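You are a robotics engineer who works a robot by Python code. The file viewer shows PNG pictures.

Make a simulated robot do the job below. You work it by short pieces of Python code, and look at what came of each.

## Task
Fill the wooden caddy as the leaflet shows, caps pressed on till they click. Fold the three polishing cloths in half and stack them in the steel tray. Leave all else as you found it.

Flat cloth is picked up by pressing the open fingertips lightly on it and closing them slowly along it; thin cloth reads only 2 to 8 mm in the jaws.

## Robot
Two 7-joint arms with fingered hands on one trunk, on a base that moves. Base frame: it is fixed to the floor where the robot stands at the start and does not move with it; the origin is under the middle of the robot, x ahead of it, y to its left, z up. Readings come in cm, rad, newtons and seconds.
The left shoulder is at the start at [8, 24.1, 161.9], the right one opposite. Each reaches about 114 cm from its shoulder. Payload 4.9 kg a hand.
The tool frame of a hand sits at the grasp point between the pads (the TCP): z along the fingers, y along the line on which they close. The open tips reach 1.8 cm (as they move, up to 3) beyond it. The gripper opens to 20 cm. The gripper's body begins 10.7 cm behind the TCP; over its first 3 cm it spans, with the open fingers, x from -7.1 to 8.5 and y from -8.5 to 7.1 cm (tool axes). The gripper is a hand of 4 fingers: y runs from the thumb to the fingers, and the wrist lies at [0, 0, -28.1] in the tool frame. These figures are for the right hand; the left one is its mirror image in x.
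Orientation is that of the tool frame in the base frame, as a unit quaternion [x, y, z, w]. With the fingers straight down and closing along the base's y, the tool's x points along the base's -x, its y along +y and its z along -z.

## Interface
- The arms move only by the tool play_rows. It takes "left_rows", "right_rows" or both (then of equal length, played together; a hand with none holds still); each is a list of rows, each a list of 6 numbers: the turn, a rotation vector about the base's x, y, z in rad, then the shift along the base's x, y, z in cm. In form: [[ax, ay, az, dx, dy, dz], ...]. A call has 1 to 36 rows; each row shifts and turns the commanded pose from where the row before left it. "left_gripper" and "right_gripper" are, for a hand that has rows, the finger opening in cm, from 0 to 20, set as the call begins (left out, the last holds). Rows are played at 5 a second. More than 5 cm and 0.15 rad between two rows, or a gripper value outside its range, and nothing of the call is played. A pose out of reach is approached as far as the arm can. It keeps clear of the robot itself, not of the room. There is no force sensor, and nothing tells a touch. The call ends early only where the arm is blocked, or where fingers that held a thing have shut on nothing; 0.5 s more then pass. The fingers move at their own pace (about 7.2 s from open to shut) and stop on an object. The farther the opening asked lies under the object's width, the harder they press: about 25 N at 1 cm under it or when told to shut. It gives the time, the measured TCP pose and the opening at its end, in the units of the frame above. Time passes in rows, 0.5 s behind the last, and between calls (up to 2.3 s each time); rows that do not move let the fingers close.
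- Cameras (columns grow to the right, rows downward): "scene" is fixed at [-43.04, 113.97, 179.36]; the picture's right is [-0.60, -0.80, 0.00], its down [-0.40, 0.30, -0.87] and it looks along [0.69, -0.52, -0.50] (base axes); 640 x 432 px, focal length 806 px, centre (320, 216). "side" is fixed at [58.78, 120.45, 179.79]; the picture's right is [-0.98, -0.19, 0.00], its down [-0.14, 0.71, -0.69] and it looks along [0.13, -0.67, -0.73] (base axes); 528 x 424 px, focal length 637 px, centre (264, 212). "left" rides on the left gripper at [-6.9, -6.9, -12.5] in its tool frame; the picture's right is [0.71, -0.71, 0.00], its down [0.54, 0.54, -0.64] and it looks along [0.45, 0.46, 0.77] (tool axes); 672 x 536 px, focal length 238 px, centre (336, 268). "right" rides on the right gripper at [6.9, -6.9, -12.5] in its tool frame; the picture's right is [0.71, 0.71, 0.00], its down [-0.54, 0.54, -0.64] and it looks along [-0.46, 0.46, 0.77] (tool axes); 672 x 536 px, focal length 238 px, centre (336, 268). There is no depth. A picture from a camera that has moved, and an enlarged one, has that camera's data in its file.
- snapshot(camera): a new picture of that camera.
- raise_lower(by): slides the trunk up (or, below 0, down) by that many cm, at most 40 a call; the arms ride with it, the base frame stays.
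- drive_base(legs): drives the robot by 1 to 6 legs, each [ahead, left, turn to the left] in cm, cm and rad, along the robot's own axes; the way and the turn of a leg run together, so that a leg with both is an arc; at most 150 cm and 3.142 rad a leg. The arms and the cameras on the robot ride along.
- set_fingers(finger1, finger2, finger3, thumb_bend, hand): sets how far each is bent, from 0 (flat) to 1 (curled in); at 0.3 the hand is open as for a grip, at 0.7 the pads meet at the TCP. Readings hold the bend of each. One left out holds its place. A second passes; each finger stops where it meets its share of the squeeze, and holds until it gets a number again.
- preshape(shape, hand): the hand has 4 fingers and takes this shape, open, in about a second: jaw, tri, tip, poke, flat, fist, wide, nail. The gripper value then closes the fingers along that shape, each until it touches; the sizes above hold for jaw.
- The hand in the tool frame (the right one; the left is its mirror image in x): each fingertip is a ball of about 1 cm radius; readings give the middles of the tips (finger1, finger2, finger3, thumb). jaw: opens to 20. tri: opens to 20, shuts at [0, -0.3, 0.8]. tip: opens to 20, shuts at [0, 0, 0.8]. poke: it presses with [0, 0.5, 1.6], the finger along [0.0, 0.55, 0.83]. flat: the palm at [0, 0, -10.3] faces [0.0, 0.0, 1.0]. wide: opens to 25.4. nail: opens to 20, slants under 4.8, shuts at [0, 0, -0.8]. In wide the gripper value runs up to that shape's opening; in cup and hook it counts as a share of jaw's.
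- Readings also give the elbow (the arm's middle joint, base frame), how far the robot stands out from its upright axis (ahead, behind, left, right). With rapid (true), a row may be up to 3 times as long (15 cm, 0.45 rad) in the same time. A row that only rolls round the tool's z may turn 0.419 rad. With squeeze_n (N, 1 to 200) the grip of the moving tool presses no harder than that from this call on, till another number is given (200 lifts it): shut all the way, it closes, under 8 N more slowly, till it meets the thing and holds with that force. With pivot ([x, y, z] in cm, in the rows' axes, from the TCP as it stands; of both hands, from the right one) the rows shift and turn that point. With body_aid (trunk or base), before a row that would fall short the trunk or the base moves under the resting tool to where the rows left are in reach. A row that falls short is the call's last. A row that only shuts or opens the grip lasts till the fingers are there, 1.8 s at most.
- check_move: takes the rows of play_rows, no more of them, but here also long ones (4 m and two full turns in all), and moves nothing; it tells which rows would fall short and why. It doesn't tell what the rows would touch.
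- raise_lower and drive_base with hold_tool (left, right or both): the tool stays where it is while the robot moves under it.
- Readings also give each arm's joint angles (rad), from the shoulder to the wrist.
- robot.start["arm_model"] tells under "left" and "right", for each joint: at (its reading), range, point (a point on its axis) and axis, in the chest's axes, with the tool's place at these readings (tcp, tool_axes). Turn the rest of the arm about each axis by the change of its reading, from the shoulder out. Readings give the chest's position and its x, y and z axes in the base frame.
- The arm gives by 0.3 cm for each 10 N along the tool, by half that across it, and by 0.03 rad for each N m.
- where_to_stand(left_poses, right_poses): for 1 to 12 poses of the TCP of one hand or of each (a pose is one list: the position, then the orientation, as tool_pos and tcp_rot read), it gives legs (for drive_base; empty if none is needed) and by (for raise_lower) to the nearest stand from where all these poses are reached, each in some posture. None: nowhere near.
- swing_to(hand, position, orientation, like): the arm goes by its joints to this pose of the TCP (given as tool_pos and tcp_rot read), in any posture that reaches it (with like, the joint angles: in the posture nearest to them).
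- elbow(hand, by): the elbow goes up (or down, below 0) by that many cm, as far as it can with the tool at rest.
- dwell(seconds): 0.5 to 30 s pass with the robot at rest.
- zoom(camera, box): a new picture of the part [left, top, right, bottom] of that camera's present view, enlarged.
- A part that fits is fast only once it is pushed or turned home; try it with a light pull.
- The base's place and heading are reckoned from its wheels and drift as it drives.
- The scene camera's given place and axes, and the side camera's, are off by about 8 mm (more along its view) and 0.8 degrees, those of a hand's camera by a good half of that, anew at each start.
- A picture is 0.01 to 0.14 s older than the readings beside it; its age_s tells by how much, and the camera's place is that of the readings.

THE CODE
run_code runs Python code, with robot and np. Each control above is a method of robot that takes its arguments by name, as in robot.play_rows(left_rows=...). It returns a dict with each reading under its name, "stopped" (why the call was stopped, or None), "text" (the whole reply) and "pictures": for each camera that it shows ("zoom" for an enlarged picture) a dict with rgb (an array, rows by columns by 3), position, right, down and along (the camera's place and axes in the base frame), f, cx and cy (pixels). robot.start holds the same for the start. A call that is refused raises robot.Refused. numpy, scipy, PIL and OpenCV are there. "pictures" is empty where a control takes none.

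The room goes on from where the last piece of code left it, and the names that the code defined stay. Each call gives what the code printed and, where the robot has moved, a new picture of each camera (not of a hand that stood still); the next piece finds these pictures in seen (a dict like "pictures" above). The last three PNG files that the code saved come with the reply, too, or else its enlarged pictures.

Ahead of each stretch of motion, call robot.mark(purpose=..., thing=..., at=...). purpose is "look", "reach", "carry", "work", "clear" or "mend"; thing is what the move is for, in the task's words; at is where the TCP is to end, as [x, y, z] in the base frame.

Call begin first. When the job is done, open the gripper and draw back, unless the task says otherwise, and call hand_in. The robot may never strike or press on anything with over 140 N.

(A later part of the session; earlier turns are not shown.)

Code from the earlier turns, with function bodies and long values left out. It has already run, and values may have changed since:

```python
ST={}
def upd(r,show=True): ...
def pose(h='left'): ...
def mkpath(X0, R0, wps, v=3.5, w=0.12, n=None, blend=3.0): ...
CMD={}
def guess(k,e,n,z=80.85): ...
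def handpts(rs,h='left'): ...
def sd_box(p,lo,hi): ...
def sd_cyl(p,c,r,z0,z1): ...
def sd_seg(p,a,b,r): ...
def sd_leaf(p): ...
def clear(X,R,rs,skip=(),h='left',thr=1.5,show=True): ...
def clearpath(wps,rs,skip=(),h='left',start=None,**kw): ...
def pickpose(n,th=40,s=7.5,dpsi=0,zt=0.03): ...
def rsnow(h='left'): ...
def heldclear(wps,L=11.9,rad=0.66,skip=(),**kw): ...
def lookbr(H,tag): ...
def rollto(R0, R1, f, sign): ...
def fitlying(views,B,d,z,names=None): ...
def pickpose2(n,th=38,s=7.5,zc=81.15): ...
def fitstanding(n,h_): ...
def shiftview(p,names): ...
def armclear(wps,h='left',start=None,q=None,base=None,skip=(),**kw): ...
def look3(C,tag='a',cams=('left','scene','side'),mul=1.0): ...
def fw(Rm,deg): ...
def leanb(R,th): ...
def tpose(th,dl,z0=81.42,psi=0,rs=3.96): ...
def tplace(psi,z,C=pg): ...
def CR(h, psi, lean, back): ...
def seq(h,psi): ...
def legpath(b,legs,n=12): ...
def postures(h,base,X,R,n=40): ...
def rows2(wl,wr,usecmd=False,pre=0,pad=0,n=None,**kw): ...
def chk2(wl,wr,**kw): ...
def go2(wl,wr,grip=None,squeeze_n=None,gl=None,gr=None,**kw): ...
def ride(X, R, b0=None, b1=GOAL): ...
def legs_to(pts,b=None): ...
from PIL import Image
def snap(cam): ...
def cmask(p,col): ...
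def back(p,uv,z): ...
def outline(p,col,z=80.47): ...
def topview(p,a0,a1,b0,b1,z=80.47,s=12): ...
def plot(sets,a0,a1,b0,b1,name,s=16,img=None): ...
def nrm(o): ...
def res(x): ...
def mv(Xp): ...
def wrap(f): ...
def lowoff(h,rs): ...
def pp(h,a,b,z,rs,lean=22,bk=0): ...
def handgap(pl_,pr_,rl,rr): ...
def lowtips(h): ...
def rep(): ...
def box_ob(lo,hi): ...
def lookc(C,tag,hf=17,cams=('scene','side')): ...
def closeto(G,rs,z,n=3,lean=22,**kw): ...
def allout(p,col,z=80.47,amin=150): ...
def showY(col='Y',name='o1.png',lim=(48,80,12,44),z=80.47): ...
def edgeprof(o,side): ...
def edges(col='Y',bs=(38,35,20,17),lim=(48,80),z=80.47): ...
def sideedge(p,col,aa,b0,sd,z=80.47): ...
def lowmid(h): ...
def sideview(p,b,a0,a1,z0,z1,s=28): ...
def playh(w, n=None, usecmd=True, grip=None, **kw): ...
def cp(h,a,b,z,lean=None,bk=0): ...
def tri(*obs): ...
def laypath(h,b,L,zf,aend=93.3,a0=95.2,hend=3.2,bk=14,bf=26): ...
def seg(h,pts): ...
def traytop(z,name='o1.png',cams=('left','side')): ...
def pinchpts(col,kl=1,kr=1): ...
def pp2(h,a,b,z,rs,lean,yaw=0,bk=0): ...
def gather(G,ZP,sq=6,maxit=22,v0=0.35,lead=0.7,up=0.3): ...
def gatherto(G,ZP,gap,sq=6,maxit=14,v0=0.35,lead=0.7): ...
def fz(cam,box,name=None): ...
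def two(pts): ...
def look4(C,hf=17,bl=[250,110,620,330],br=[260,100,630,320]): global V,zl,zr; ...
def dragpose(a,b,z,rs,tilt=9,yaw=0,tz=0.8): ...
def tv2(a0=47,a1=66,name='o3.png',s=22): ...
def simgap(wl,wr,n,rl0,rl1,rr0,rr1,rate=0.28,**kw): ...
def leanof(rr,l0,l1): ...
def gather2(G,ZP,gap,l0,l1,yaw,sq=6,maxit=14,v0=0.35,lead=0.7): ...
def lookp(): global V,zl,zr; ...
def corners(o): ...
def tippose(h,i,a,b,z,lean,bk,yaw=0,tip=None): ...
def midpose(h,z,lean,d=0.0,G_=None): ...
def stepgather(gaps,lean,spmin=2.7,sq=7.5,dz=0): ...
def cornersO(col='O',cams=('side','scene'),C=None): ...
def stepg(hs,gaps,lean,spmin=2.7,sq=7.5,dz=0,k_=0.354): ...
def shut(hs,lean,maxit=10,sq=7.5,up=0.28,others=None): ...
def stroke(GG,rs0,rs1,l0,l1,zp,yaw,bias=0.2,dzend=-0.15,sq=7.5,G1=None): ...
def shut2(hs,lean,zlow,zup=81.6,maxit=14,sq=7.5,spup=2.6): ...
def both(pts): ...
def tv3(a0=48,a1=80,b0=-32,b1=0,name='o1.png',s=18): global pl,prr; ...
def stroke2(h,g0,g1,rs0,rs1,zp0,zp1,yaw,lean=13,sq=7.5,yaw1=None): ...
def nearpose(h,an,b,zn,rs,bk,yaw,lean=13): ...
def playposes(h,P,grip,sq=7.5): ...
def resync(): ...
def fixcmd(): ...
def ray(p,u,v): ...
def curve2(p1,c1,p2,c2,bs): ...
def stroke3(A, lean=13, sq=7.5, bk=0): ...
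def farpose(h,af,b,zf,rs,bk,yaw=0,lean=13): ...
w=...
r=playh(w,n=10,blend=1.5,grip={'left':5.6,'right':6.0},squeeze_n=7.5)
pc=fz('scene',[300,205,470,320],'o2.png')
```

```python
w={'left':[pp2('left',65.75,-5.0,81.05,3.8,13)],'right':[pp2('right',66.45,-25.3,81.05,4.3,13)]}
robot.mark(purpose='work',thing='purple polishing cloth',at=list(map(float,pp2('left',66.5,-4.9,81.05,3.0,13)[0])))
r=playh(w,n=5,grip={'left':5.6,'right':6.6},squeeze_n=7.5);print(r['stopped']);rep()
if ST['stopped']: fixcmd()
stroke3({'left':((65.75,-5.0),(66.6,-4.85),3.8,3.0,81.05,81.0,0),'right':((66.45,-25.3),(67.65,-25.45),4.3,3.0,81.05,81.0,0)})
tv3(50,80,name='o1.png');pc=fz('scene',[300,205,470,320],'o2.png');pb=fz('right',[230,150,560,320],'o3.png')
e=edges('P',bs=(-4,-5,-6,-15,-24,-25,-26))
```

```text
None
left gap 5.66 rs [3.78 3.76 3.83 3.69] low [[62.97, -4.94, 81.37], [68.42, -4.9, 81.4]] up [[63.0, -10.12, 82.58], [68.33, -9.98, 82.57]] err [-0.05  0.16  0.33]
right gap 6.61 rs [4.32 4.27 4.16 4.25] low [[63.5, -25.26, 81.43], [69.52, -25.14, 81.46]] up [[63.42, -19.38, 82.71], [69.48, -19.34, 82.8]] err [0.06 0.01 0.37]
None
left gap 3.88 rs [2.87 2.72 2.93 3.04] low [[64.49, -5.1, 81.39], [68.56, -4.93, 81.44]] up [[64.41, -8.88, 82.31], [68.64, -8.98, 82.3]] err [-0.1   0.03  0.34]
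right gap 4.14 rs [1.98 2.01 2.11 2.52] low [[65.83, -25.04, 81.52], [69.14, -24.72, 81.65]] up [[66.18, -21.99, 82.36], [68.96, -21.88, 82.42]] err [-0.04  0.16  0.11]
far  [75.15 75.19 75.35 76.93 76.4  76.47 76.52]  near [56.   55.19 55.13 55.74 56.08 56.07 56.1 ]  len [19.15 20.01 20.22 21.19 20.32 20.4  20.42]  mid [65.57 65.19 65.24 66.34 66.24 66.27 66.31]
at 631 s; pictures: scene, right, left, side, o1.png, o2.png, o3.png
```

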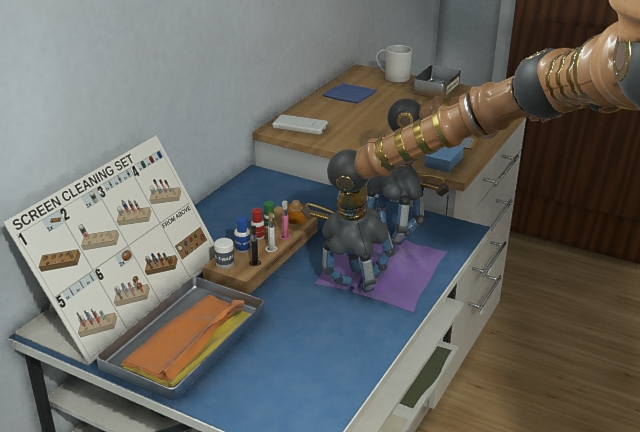

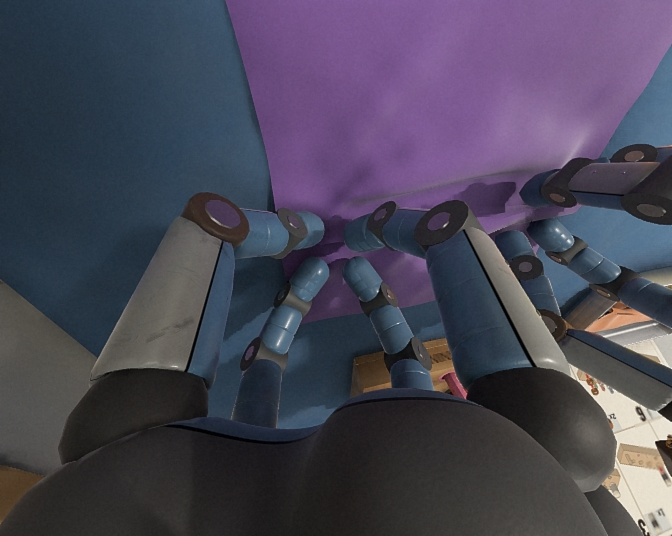

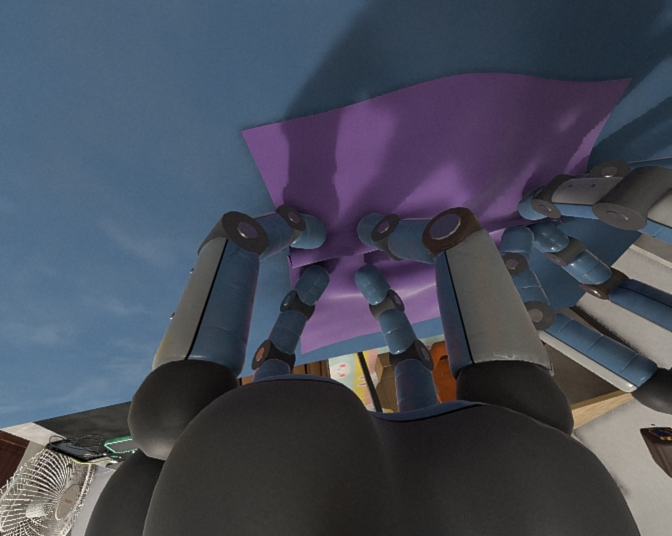

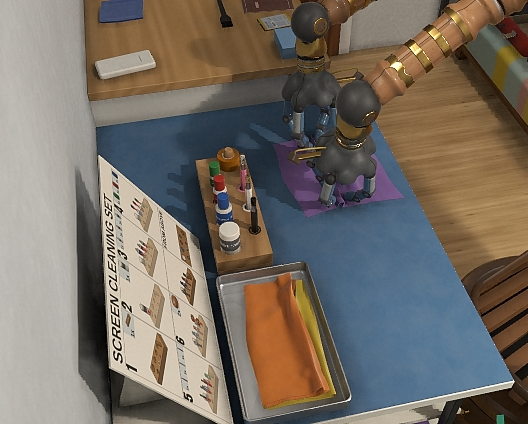

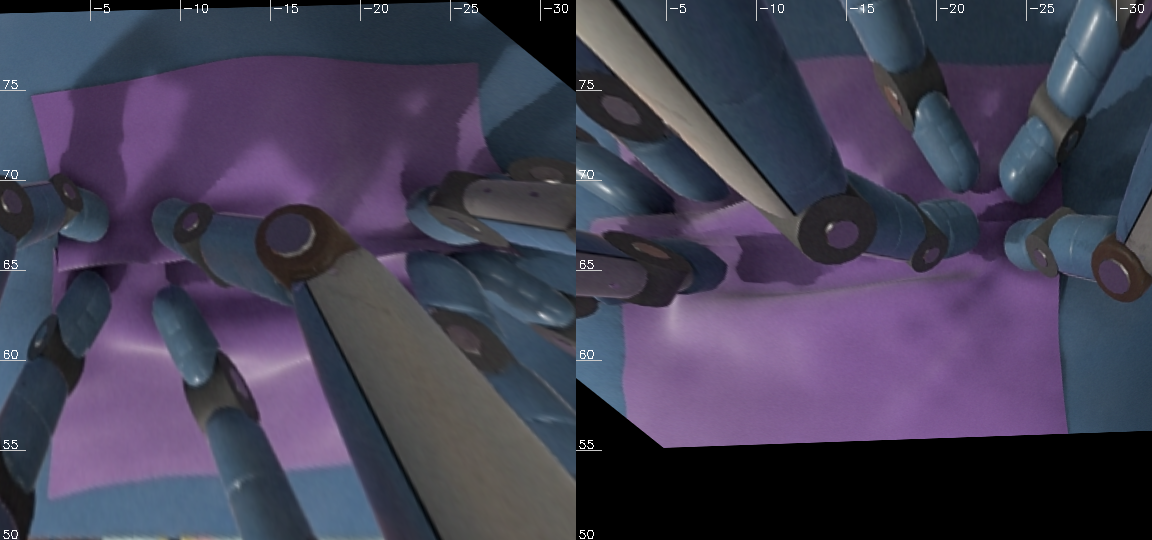

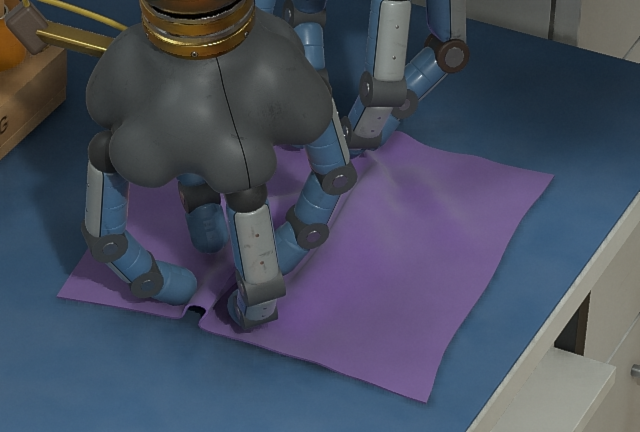

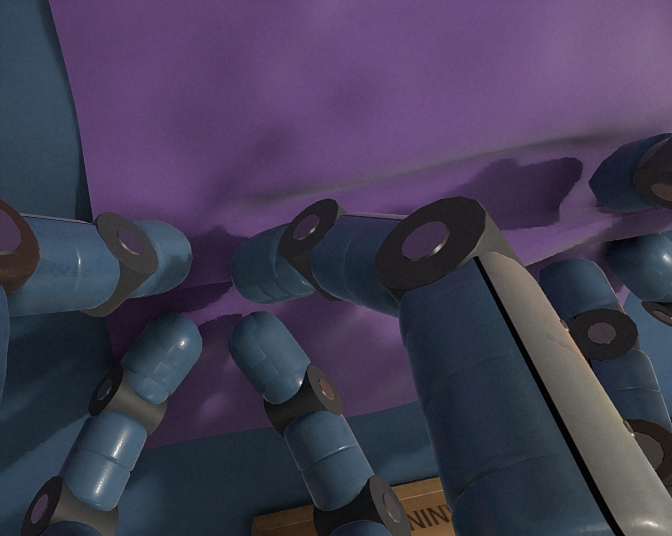

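```python
for lean in (0,3,6,9):
    print(lean,[(rs,round(handgap(pp2('left',66,-4.9,81.05,rs,lean),pp2('right',66,-25.3,81.05,rs,lean),rs,rs),1)) for rs in (2,3,3.5,4,4.5,5,5.5)])
pl1=fz('left',[240,190,540,370],'o1.png');ps=fz('side',[280,140,410,244],'o2.png');pc=fz('scene',[320,225,440,306],'o3.png')
```

```text
0 [(2, 5.0), (3, 2.9), (3.5, 1.8), (4, 0.7), (4.5, 0.0), (5, -1.0), (5.5, -1.7)]
3 [(2, 5.7), (3, 3.5), (3.5, 2.4), (4, 1.4), (4.5, 0.3), (5, -0.4), (5.5, -1.2)]
6 [(2, 6.3), (3, 4.2), (3.5, 3.1), (4, 2.0), (4.5, 1.0), (5, 0.0), (5.5, -0.6)]
9 [(2, 7.0), (3, 4.9), (3.5, 3.8), (4, 2.8), (4.5, 1.8), (5, 0.8), (5.5, 0.1)]
at 631 s; pictures: o1.png, o2.png, o3.png
```

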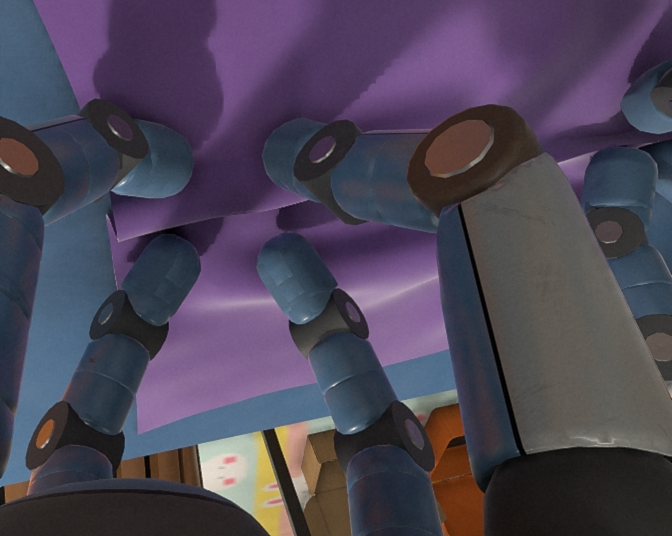

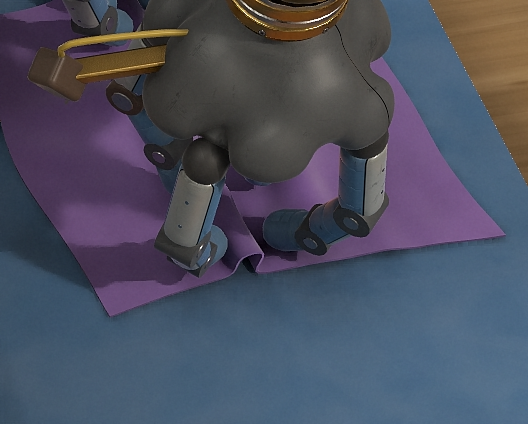

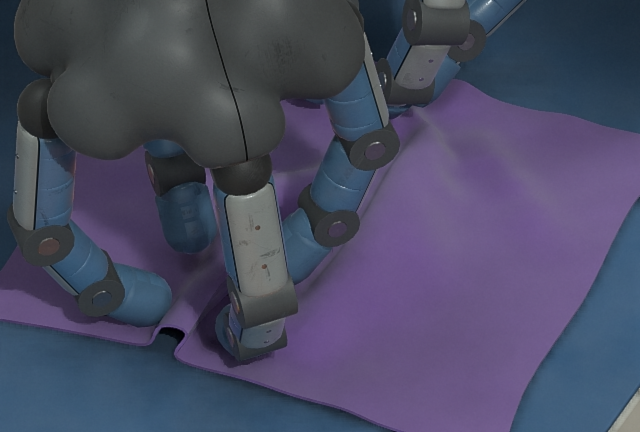

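```python
robot.mark(purpose='work',thing='purple polishing cloth',at=list(map(float,pp2('left',67.2,-4.9,81.5,1.3,13)[0])))
stroke3({'left':((66.55,-4.9),(67.1,-4.8),3.0,2.4,81.05,81.05,0),'right':((67.6,-25.4),(68.0,-25.45),3.0,2.4,81.05,81.05,0)})
G={'left':(67.1,-4.85),'right':(68.0,-25.3)};YAW={'left':0.,'right':0.}
shut2(['left','right'],13,{'left':81.15,'right':81.3})
r=playh({h:[midpose(h,81.5,13)] for h in('left','right')},n=2,grip=0,squeeze_n=25);print(r['stopped']);rep()
if ST['stopped']: fixcmd()
LM={h:lowmid(h) for h in('left','right')}
tv3(50,80,name='o1.png');pb=fz('right',[255,195,395,307],'o2.png');ps=fz('side',[290,150,390,230],'o3.png')
```

```text
None
left gap 2.89 rs [2.15 2.13 2.38 2.35] low [[65.62, -4.91, 81.36], [68.63, -4.9, 81.44]] up [[65.42, -8.05, 82.05], [68.73, -8.06, 82.03]] err [-0.    0.04  0.2 ]
right gap 3.12 rs [1.56 1.52 1.69 1.96] low [[66.61, -25.1, 81.46], [69.2, -24.98, 81.67]] up [[66.97, -22.66, 82.13], [69.13, -22.77, 82.08]] err [0.02 0.09 0.06]
632.7 (1.48, [[66.07, -5.02, 81.41], [68.41, -4.99, 81.37]], 'in 2.41 e 0.30') (2.7, [[66.87, -25.23, 81.52], [69.09, -25.07, 81.65]], 'in 1.92 e 0.22')
633.5 (0.0, [[66.11, -5.23, 81.47], [67.93, -5.23, 81.54]], 'in 1.61 e 0.32') (2.39, [[66.91, -25.31, 81.49], [69.05, -25.15, 81.52]], 'in 1.72 e 0.03')
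635.0 (0.0, [[66.36, -4.74, 81.64], [67.92, -4.79, 81.73]], 'in 1.45 e 0.07') (1.86, [[67.01, -25.25, 81.52], [69.13, -25.01, 81.61]], 'in 1.82 e 0.03')
635.9 (0.0, [[66.46, -4.9, 81.76], [67.91, -4.82, 81.71]], 'in 1.45 e 0.05') (1.71, [[67.11, -25.13, 81.55], [69.09, -25.03, 81.53]], 'in 1.78 e 0.05')
636.6 (0.0, [[66.43, -4.96, 81.59], [67.92, -4.87, 81.67]], 'in 1.48 e 0.01') (1.48, [[67.14, -25.08, 81.52], [69.12, -25.0, 81.56]], 'in 1.72 e 0.06')
637.4 (0.0, [[66.43, -4.96, 81.6], [67.92, -4.87, 81.68]], 'in 1.48 e 0.02') (1.29, [[67.09, -25.16, 81.39], [69.12, -24.99, 81.59]], 'in 1.72 e 0.09')
638.1 (0.0, [[66.43, -4.96, 81.6], [67.92, -4.87, 81.68]], 'in 1.48 e 0.02') (1.22, [[67.09, -25.16, 81.39], [69.12, -24.99, 81.58]], 'in 1.72 e 0.09')
638.6 (0.0, [[66.43, -4.96, 81.59], [67.92, -4.87, 81.67]], 'in 1.48 e 0.01') (1.22, [[67.08, -25.17, 81.39], [69.11, -25.0, 81.58]], 'in 1.72 e 0.09')
None
left gap 0.0 rs [0.91 0.9  0.91 0.94] low [[66.48, -4.68, 81.65], [67.78, -4.86, 81.45]] up [[66.54, -6.08, 81.97], [67.72, -5.98, 82.07]] err [0.01 0.04 0.05]
right gap 1.14 rs [0.79 0.91 1.2  1.16] low [[67.19, -24.99, 81.72], [68.89, -25.02, 81.69]] up [[67.38, -23.78, 82.12], [68.73, -23.65, 82.11]] err [0.   0.15 0.08]
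at 641 s; pictures: scene, right, left, side, o1.png, o2.png, o3.png
```

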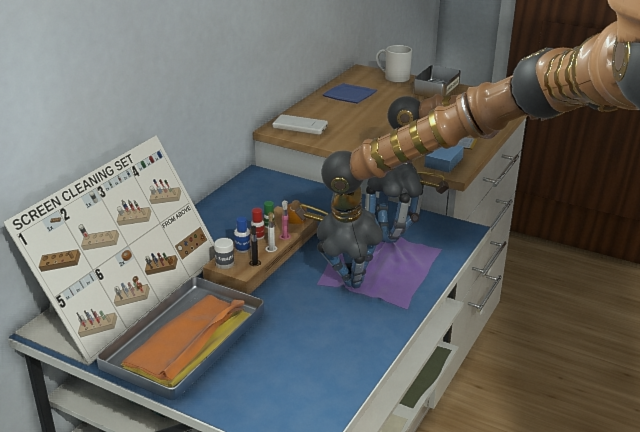

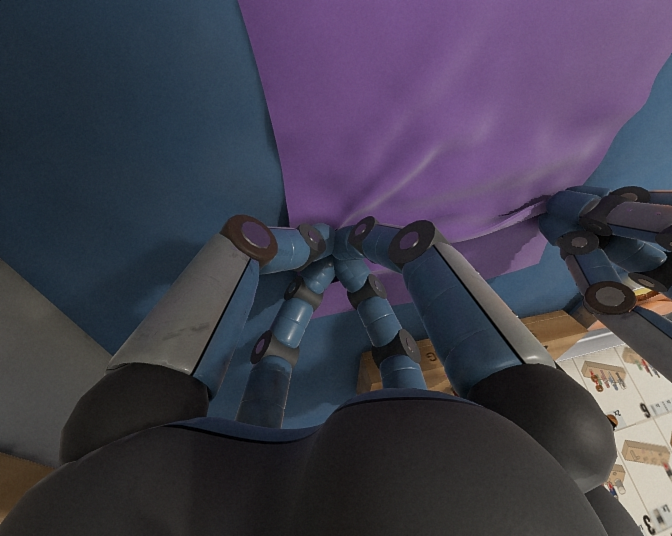

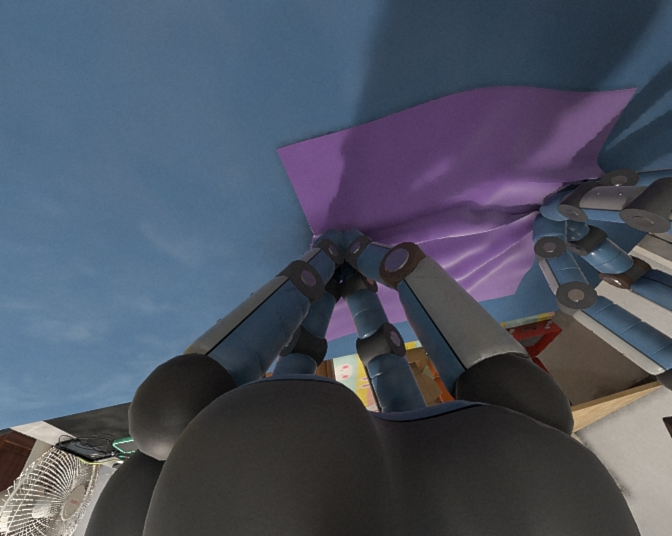

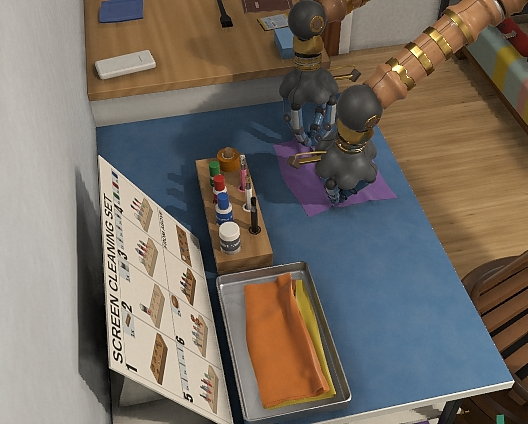

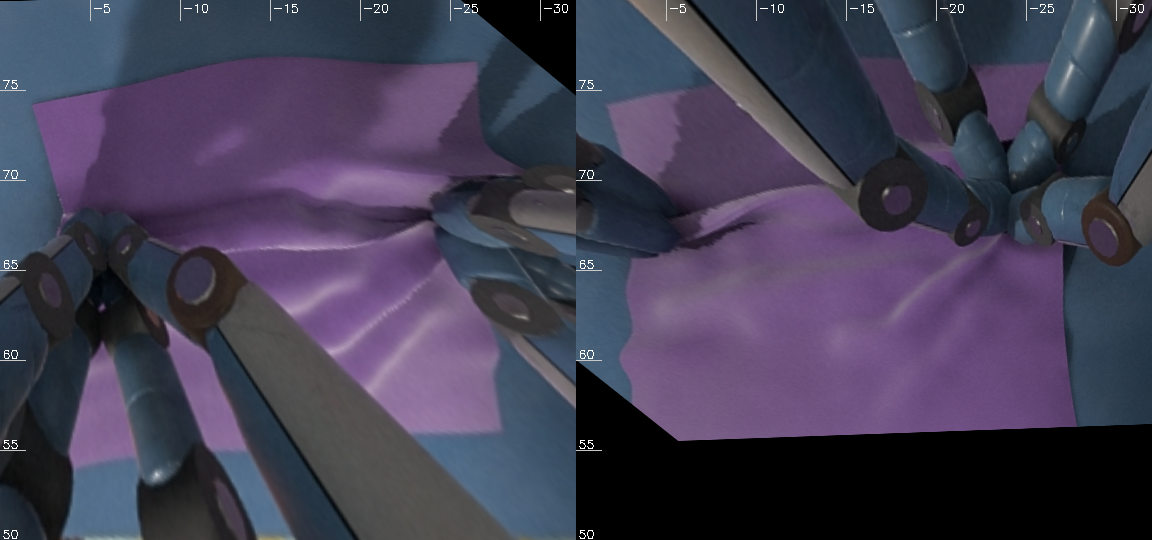

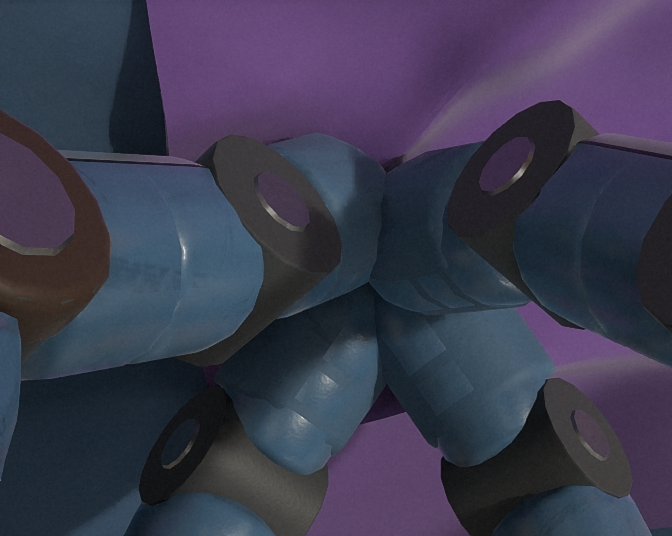

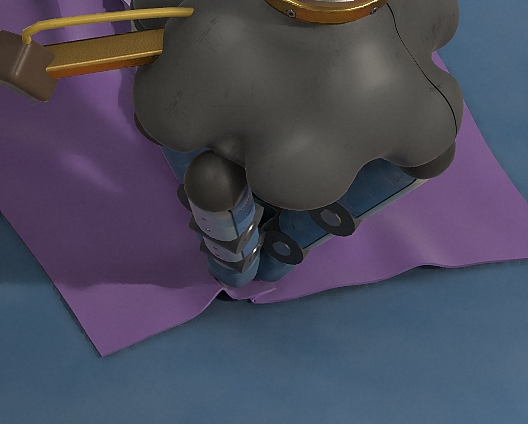

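```python
w={'left':[cp('left',67.1,-5.0,85.6)],'right':[cp('right',68.0,-25.0,85.6)]}
robot.mark(purpose='work',thing='purple polishing cloth',at=list(map(float,w['left'][-1][0])))
r=playh(w,n=7);print(r['stopped']);rep()
if ST['stopped']: fixcmd()
tv3(50,80,name='o1.png');pc=fz('scene',[300,205,470,320],'o2.png');ps=fz('side',[260,110,420,238],'o3.png')
```

```text
None
left gap 0.0 rs [1.21 1.23 1.07 0.89] low [[66.29, -4.51, 85.78], [67.79, -4.57, 85.61]] up [[66.2, -6.13, 85.98], [67.68, -6.06, 86.16]] err [ 0.    0.08 -0.05]
right gap 1.03 rs [0.96 1.04 1.16 1.28] low [[67.14, -24.97, 85.46], [68.98, -24.74, 85.54]] up [[67.32, -23.49, 85.94], [68.81, -23.43, 85.98]] err [0.04 0.09 0.01]
at 643 s; pictures: scene, right, left, side, o1.png, o2.png, o3.png
```

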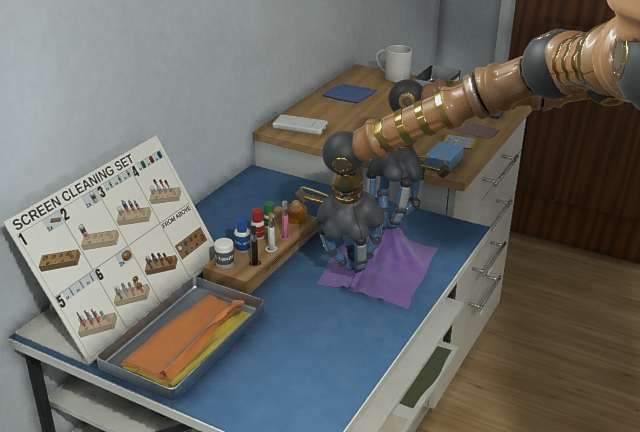

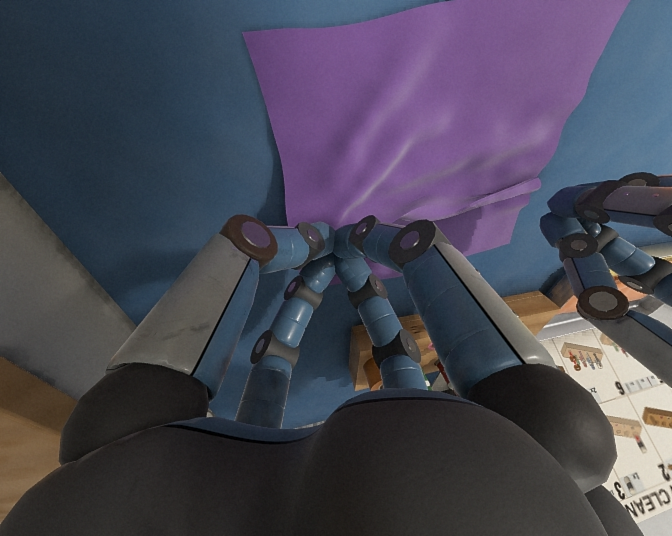

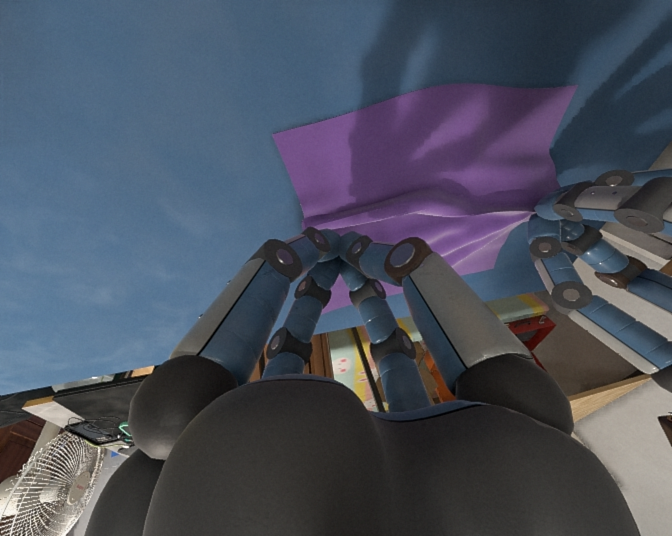

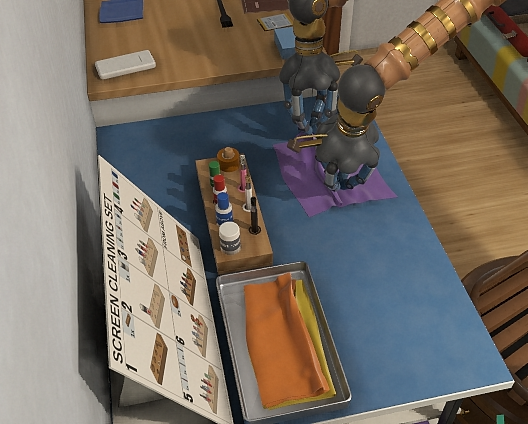

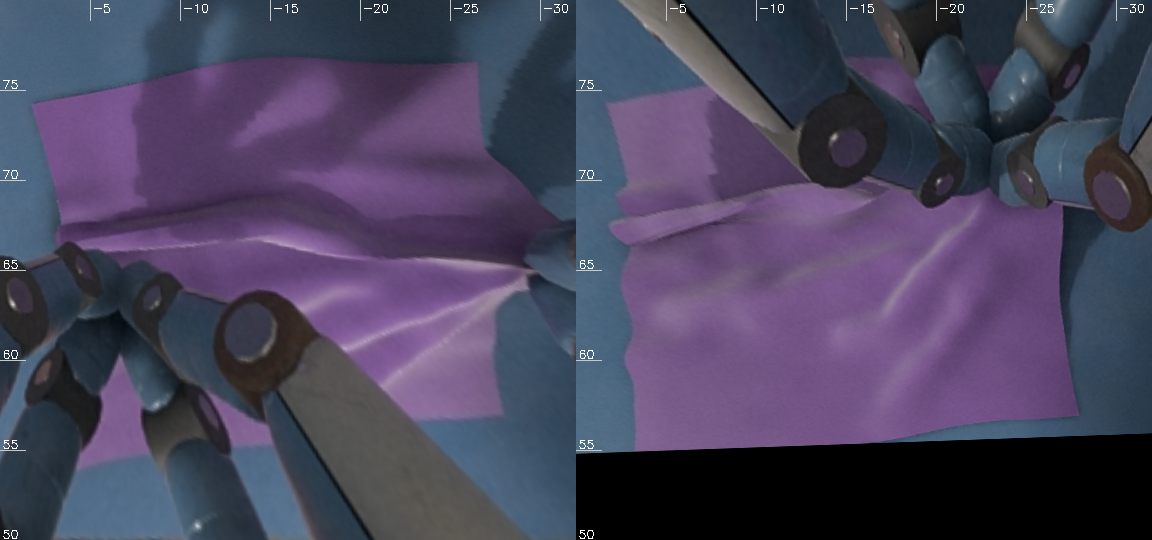

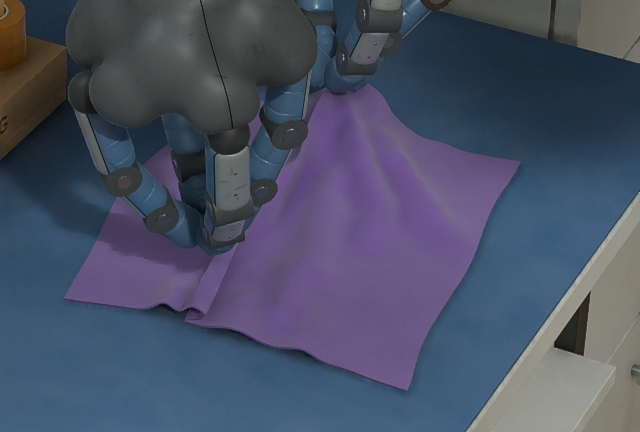

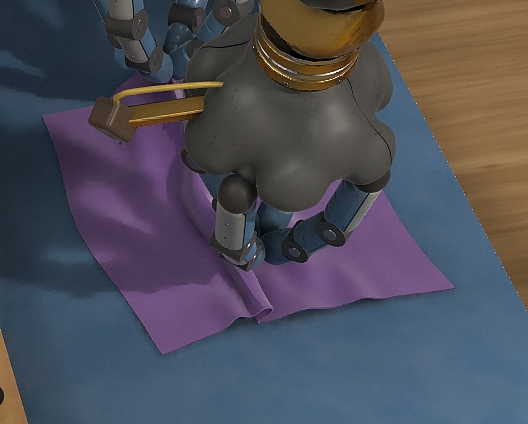

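```python
w={'left':[pp2('left',65.8,-4.8,86.0,4.2,13)],'right':[cp('right',67.8,-24.6,91.0)]}
robot.mark(purpose='mend',thing='purple polishing cloth',at=list(map(float,w['right'][-1][0])))
n=11;rl=mkpath(*CMD['left'],w['left'],n=n);rr=mkpath(*CMD['right'],w['right'],n=n)
r=upd(robot.play_rows(left_rows=rl,right_rows=rr,left_gripper=6.4));print(r['stopped'])
for h in w: CMD[h]=w[h][-1]
rep()
if ST['stopped']: fixcmd()
tv3(50,80,name='o1.png');pc=fz('scene',[300,205,470,320],'o2.png');ps=fz('side',[260,110,420,238],'o3.png')
```

```text
None
left gap 6.57 rs [4.2  4.18 4.2  4.19] low [[62.83, -4.73, 85.99], [68.75, -4.72, 85.96]] up [[62.84, -10.53, 87.29], [68.73, -10.53, 87.27]] err [-0.02  0.09 -0.01]
right gap 1.03 rs [0.96 1.04 1.16 1.28] low [[66.92, -24.57, 90.88], [68.76, -24.34, 90.96]] up [[67.1, -23.09, 91.36], [68.59, -23.03, 91.41]] err [0.03 0.09 0.03]
at 646 s; pictures: scene, right, left, side, o1.png, o2.png, o3.png
```

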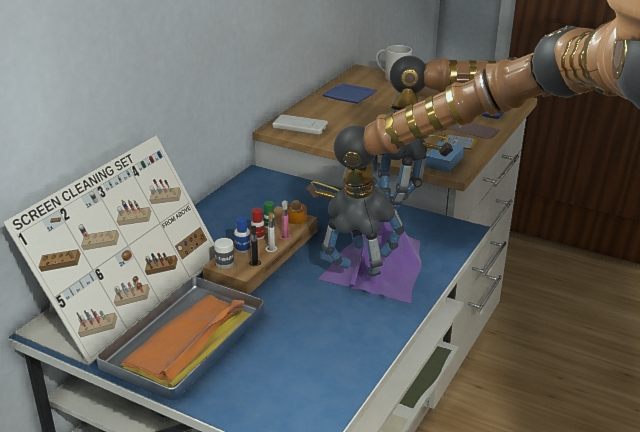

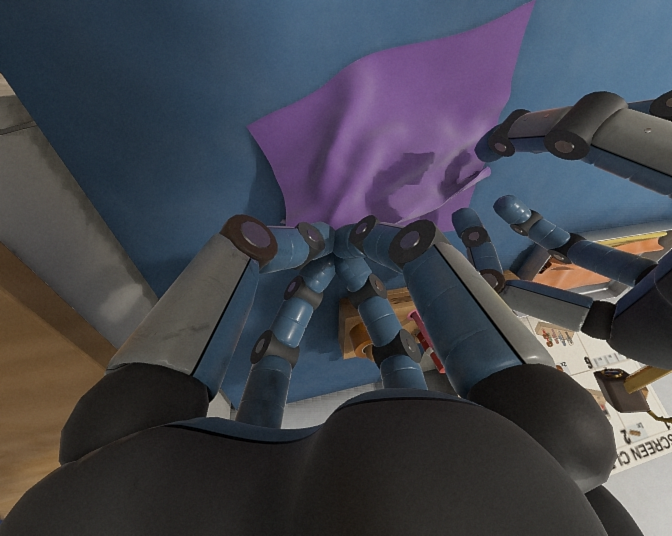

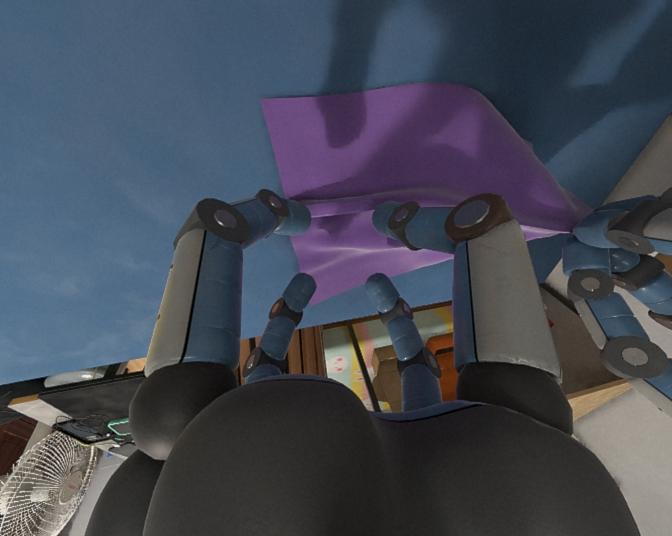

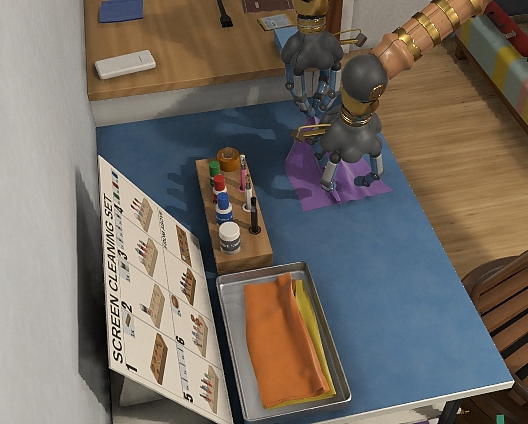

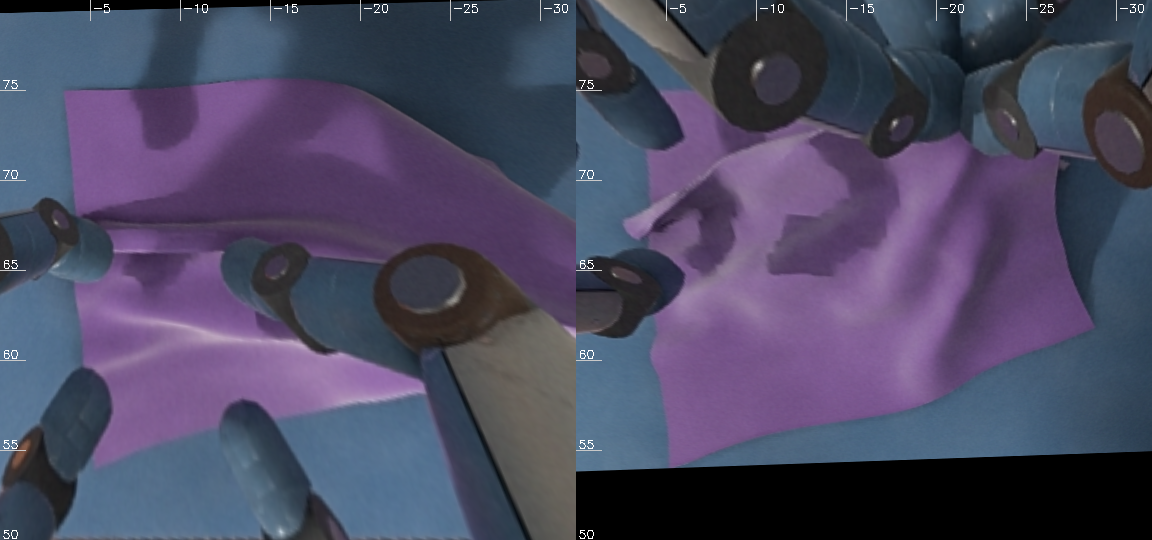

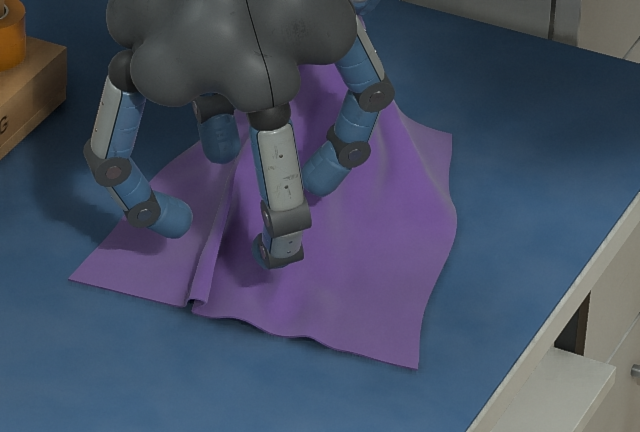

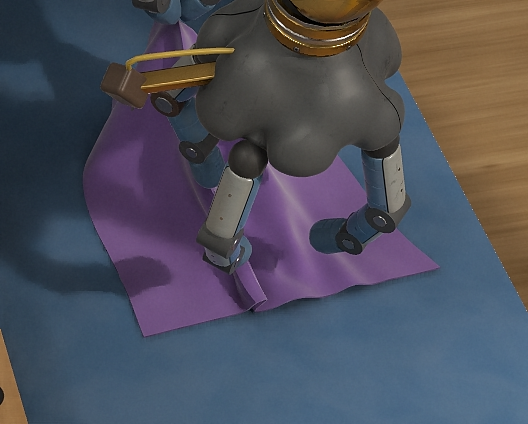

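```python
Y1=np.radians(4)
print([round(handgap(pp2('left',66,-6.1,81.05,rs,13,Y1),pose('right'),rs,1.2),1) for rs in (3.5,4.5,5.5,6)])
def playL(wp,n,grip=None,sq=None):
    rows=mkpath(*CMD['left'],wp,n=n);kw={}
    if grip is not None: kw['left_gripper']=grip
    if sq is not None: kw['squeeze_n']=sq
    r=upd(robot.play_rows(left_rows=rows,**kw));CMD['left']=wp[-1];print(r['stopped']);rep()
    if r['stopped']: fixcmd()
robot.mark(purpose='mend',thing='purple polishing cloth',at=list(map(float,pp2('left',66.8,-6.1,81.05,5.1,13,Y1)[0])))
playL([pp2('left',65.75,-6.1,83.3,3.6,13,Y1),pp2('left',65.75,-6.1,81.05,3.6,13,Y1)],7,5.2,7.5)
ps=fz('side',[290,150,390,230],'o1.png')
stroke2('left',(65.75,-6.1),(66.8,-6.4),3.6,5.1,81.05,81.05,Y1)
if ST['stopped']: fixcmd()
pc=fz('scene',[310,220,440,308],'o2.png');ps=fz('side',[290,150,390,230],'o3.png')
```

```text
[7.7, 7.0, 6.3, 6.0]
None
left gap 5.28 rs [3.45 3.52 3.47 3.57] low [[63.22, -6.25, 81.48], [68.28, -5.98, 81.4]] up [[63.62, -10.98, 82.48], [68.57, -10.78, 82.53]] err [0.   0.11 0.3 ]
right gap 1.03 rs [0.96 1.04 1.16 1.28] low [[66.87, -24.56, 90.88], [68.71, -24.33, 90.96]] up [[67.05, -23.08, 91.36], [68.54, -23.02, 91.4]] err [-0.02  0.1   0.03]
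None
left gap 8.36 rs [5.51 5.48 5.08 4.98] low [[62.93, -6.21, 81.4], [70.68, -5.59, 81.48]] up [[63.72, -13.41, 83.07], [70.85, -12.81, 83.17]] err [0.03 0.23 0.51]
right gap 1.03 rs [0.96 1.04 1.16 1.28] low [[66.89, -24.53, 90.88], [68.72, -24.3, 90.96]] up [[67.06, -23.05, 91.36], [68.55, -22.99, 91.4]] err [-0.01  0.13  0.03]
at 649 s; pictures: scene, left, side, o1.png, o2.png, o3.png
```

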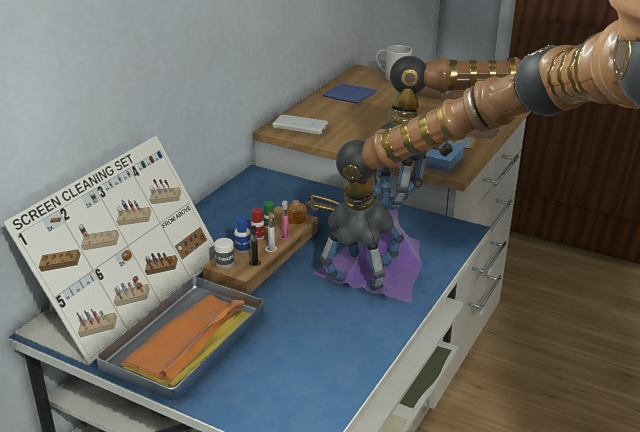

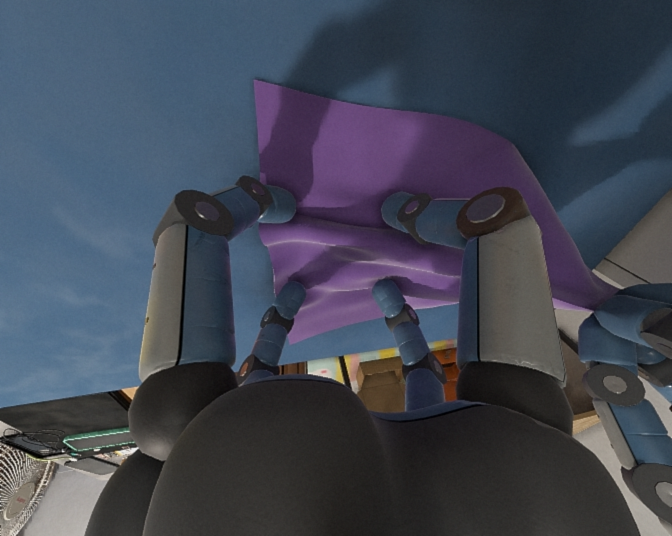

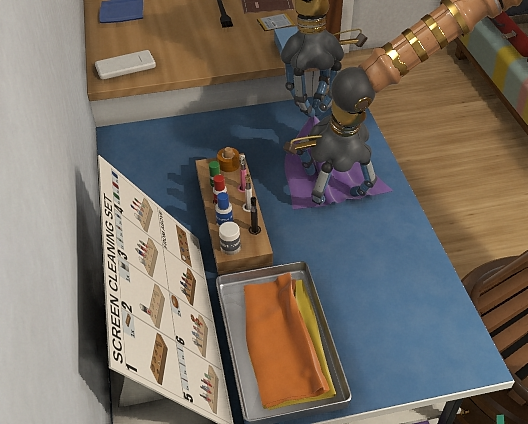

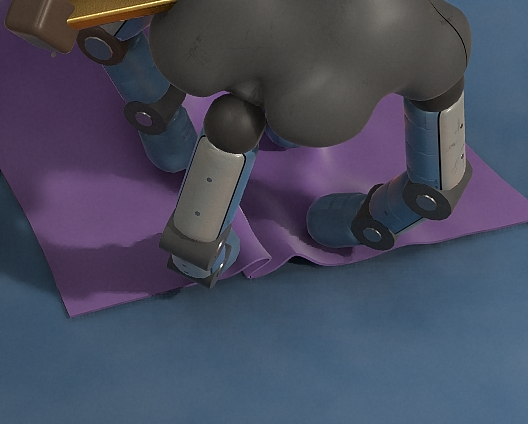

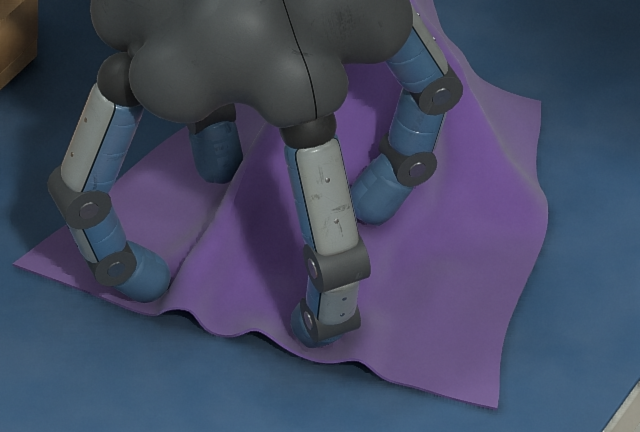

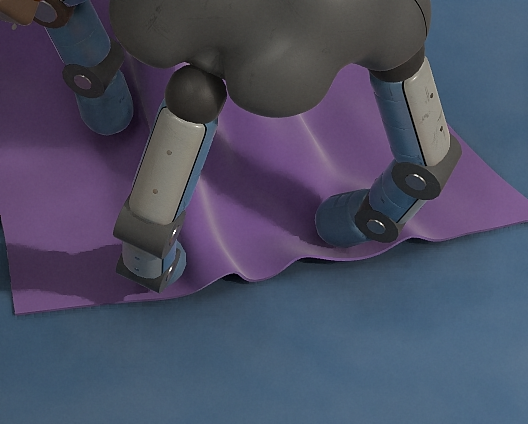

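```python
robot.mark(purpose='work',thing='purple polishing cloth',at=list(map(float,pp2('left',68.7,-6.4,81.05,2.7,13,Y1)[0])))
stroke2('left',(66.8,-6.4),(68.7,-6.3),5.1,2.75,81.05,81.0,Y1)
if ST['stopped']: fixcmd()
pl1=fz('left',[240,170,460,346],'o1.png');pc=fz('scene',[310,220,440,308],'o2.png');ps=fz('side',[280,145,380,225],'o3.png')
```

```text
None
left gap 3.31 rs [2.46 2.32 1.77 1.79] low [[67.07, -6.57, 81.38], [70.41, -6.24, 81.46]] up [[67.64, -9.38, 82.02], [70.17, -9.22, 81.96]] err [-0.03  0.05  0.02]
right gap 1.03 rs [0.96 1.04 1.16 1.28] low [[66.89, -24.61, 90.9], [68.72, -24.38, 90.98]] up [[67.06, -23.13, 91.38], [68.55, -23.07, 91.43]] err [-0.01  0.05  0.05]
at 651 s; pictures: scene, left, side, o1.png, o2.png, o3.png
```

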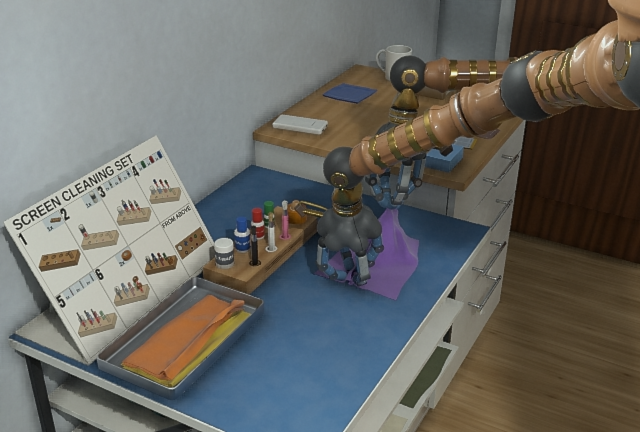

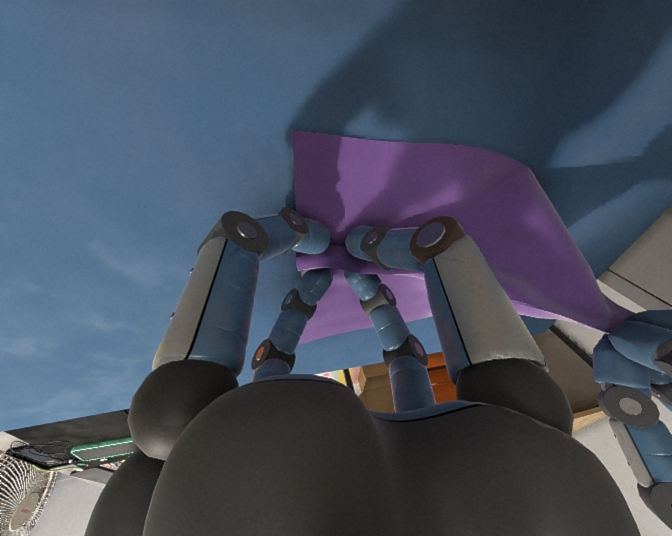

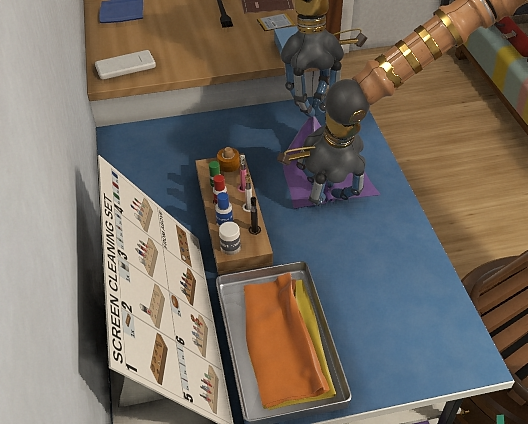

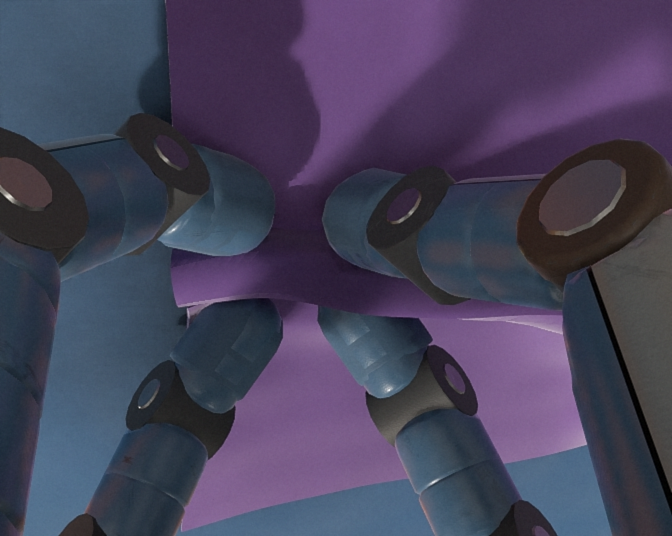

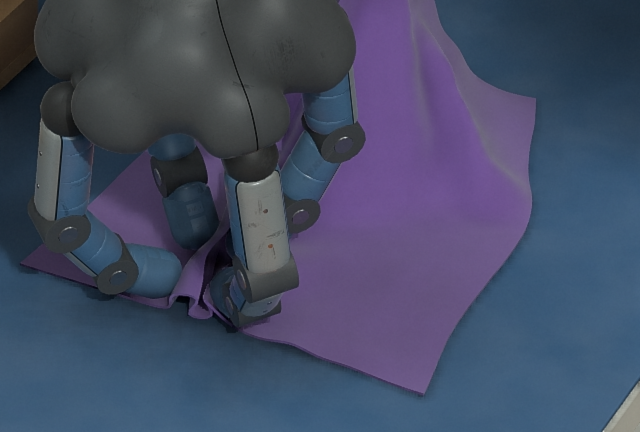

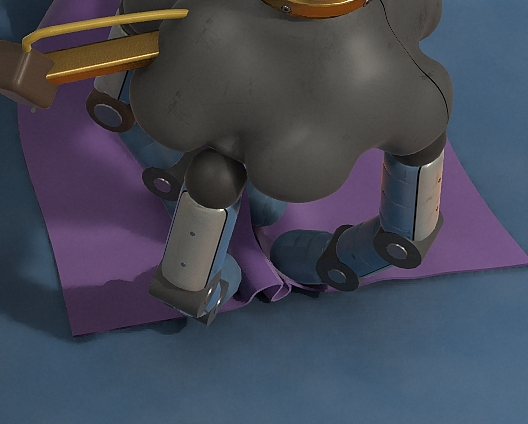

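```python
G['left']=(68.85,-6.5);YAW['left']=Y1
shut2(['left'],13,{'left':81.2})
rep()
pl1=fz('left',[270,200,410,312],'o1.png');pc=fz('scene',[310,220,440,308],'o2.png');ps=fz('side',[280,145,380,225],'o3.png')
```

```text
652.2 (2.96, [[67.44, -6.56, 81.46], [70.39, -6.17, 81.48]], 'in 1.92 e 0.09')
652.8 (2.77, [[67.6, -6.57, 81.41], [70.36, -6.19, 81.47]], 'in 1.99 e 0.24')
653.2 (2.74, [[67.61, -6.56, 81.41], [70.37, -6.17, 81.47]], 'in 1.99 e 0.26')
653.9 (2.7, [[67.46, -6.44, 81.42], [70.13, -6.11, 81.4]], 'in 1.96 e -0.07')
654.4 (2.62, [[67.51, -6.57, 81.55], [70.18, -6.24, 81.53]], 'in 1.96 e -0.07')
654.8 (2.62, [[67.51, -6.57, 81.56], [70.18, -6.24, 81.54]], 'in 1.96 e -0.06')
655.1 (2.62, [[67.51, -6.58, 81.56], [70.18, -6.25, 81.54]], 'in 1.96 e -0.06')
left gap 2.62 rs [2.02 1.86 1.26 1.48] low [[67.51, -6.58, 81.56], [70.18, -6.25, 81.54]] up [[68.04, -8.68, 82.05], [69.99, -8.79, 81.97]] err [-0.    0.08 -0.06]
right gap 1.03 rs [0.96 1.04 1.16 1.28] low [[66.9, -24.59, 90.88], [68.74, -24.36, 90.96]] up [[67.08, -23.11, 91.36], [68.57, -23.06, 91.41]] err [0.   0.07 0.03]
at 655 s; pictures: scene, left, side, o1.png, o2.png, o3.png
```

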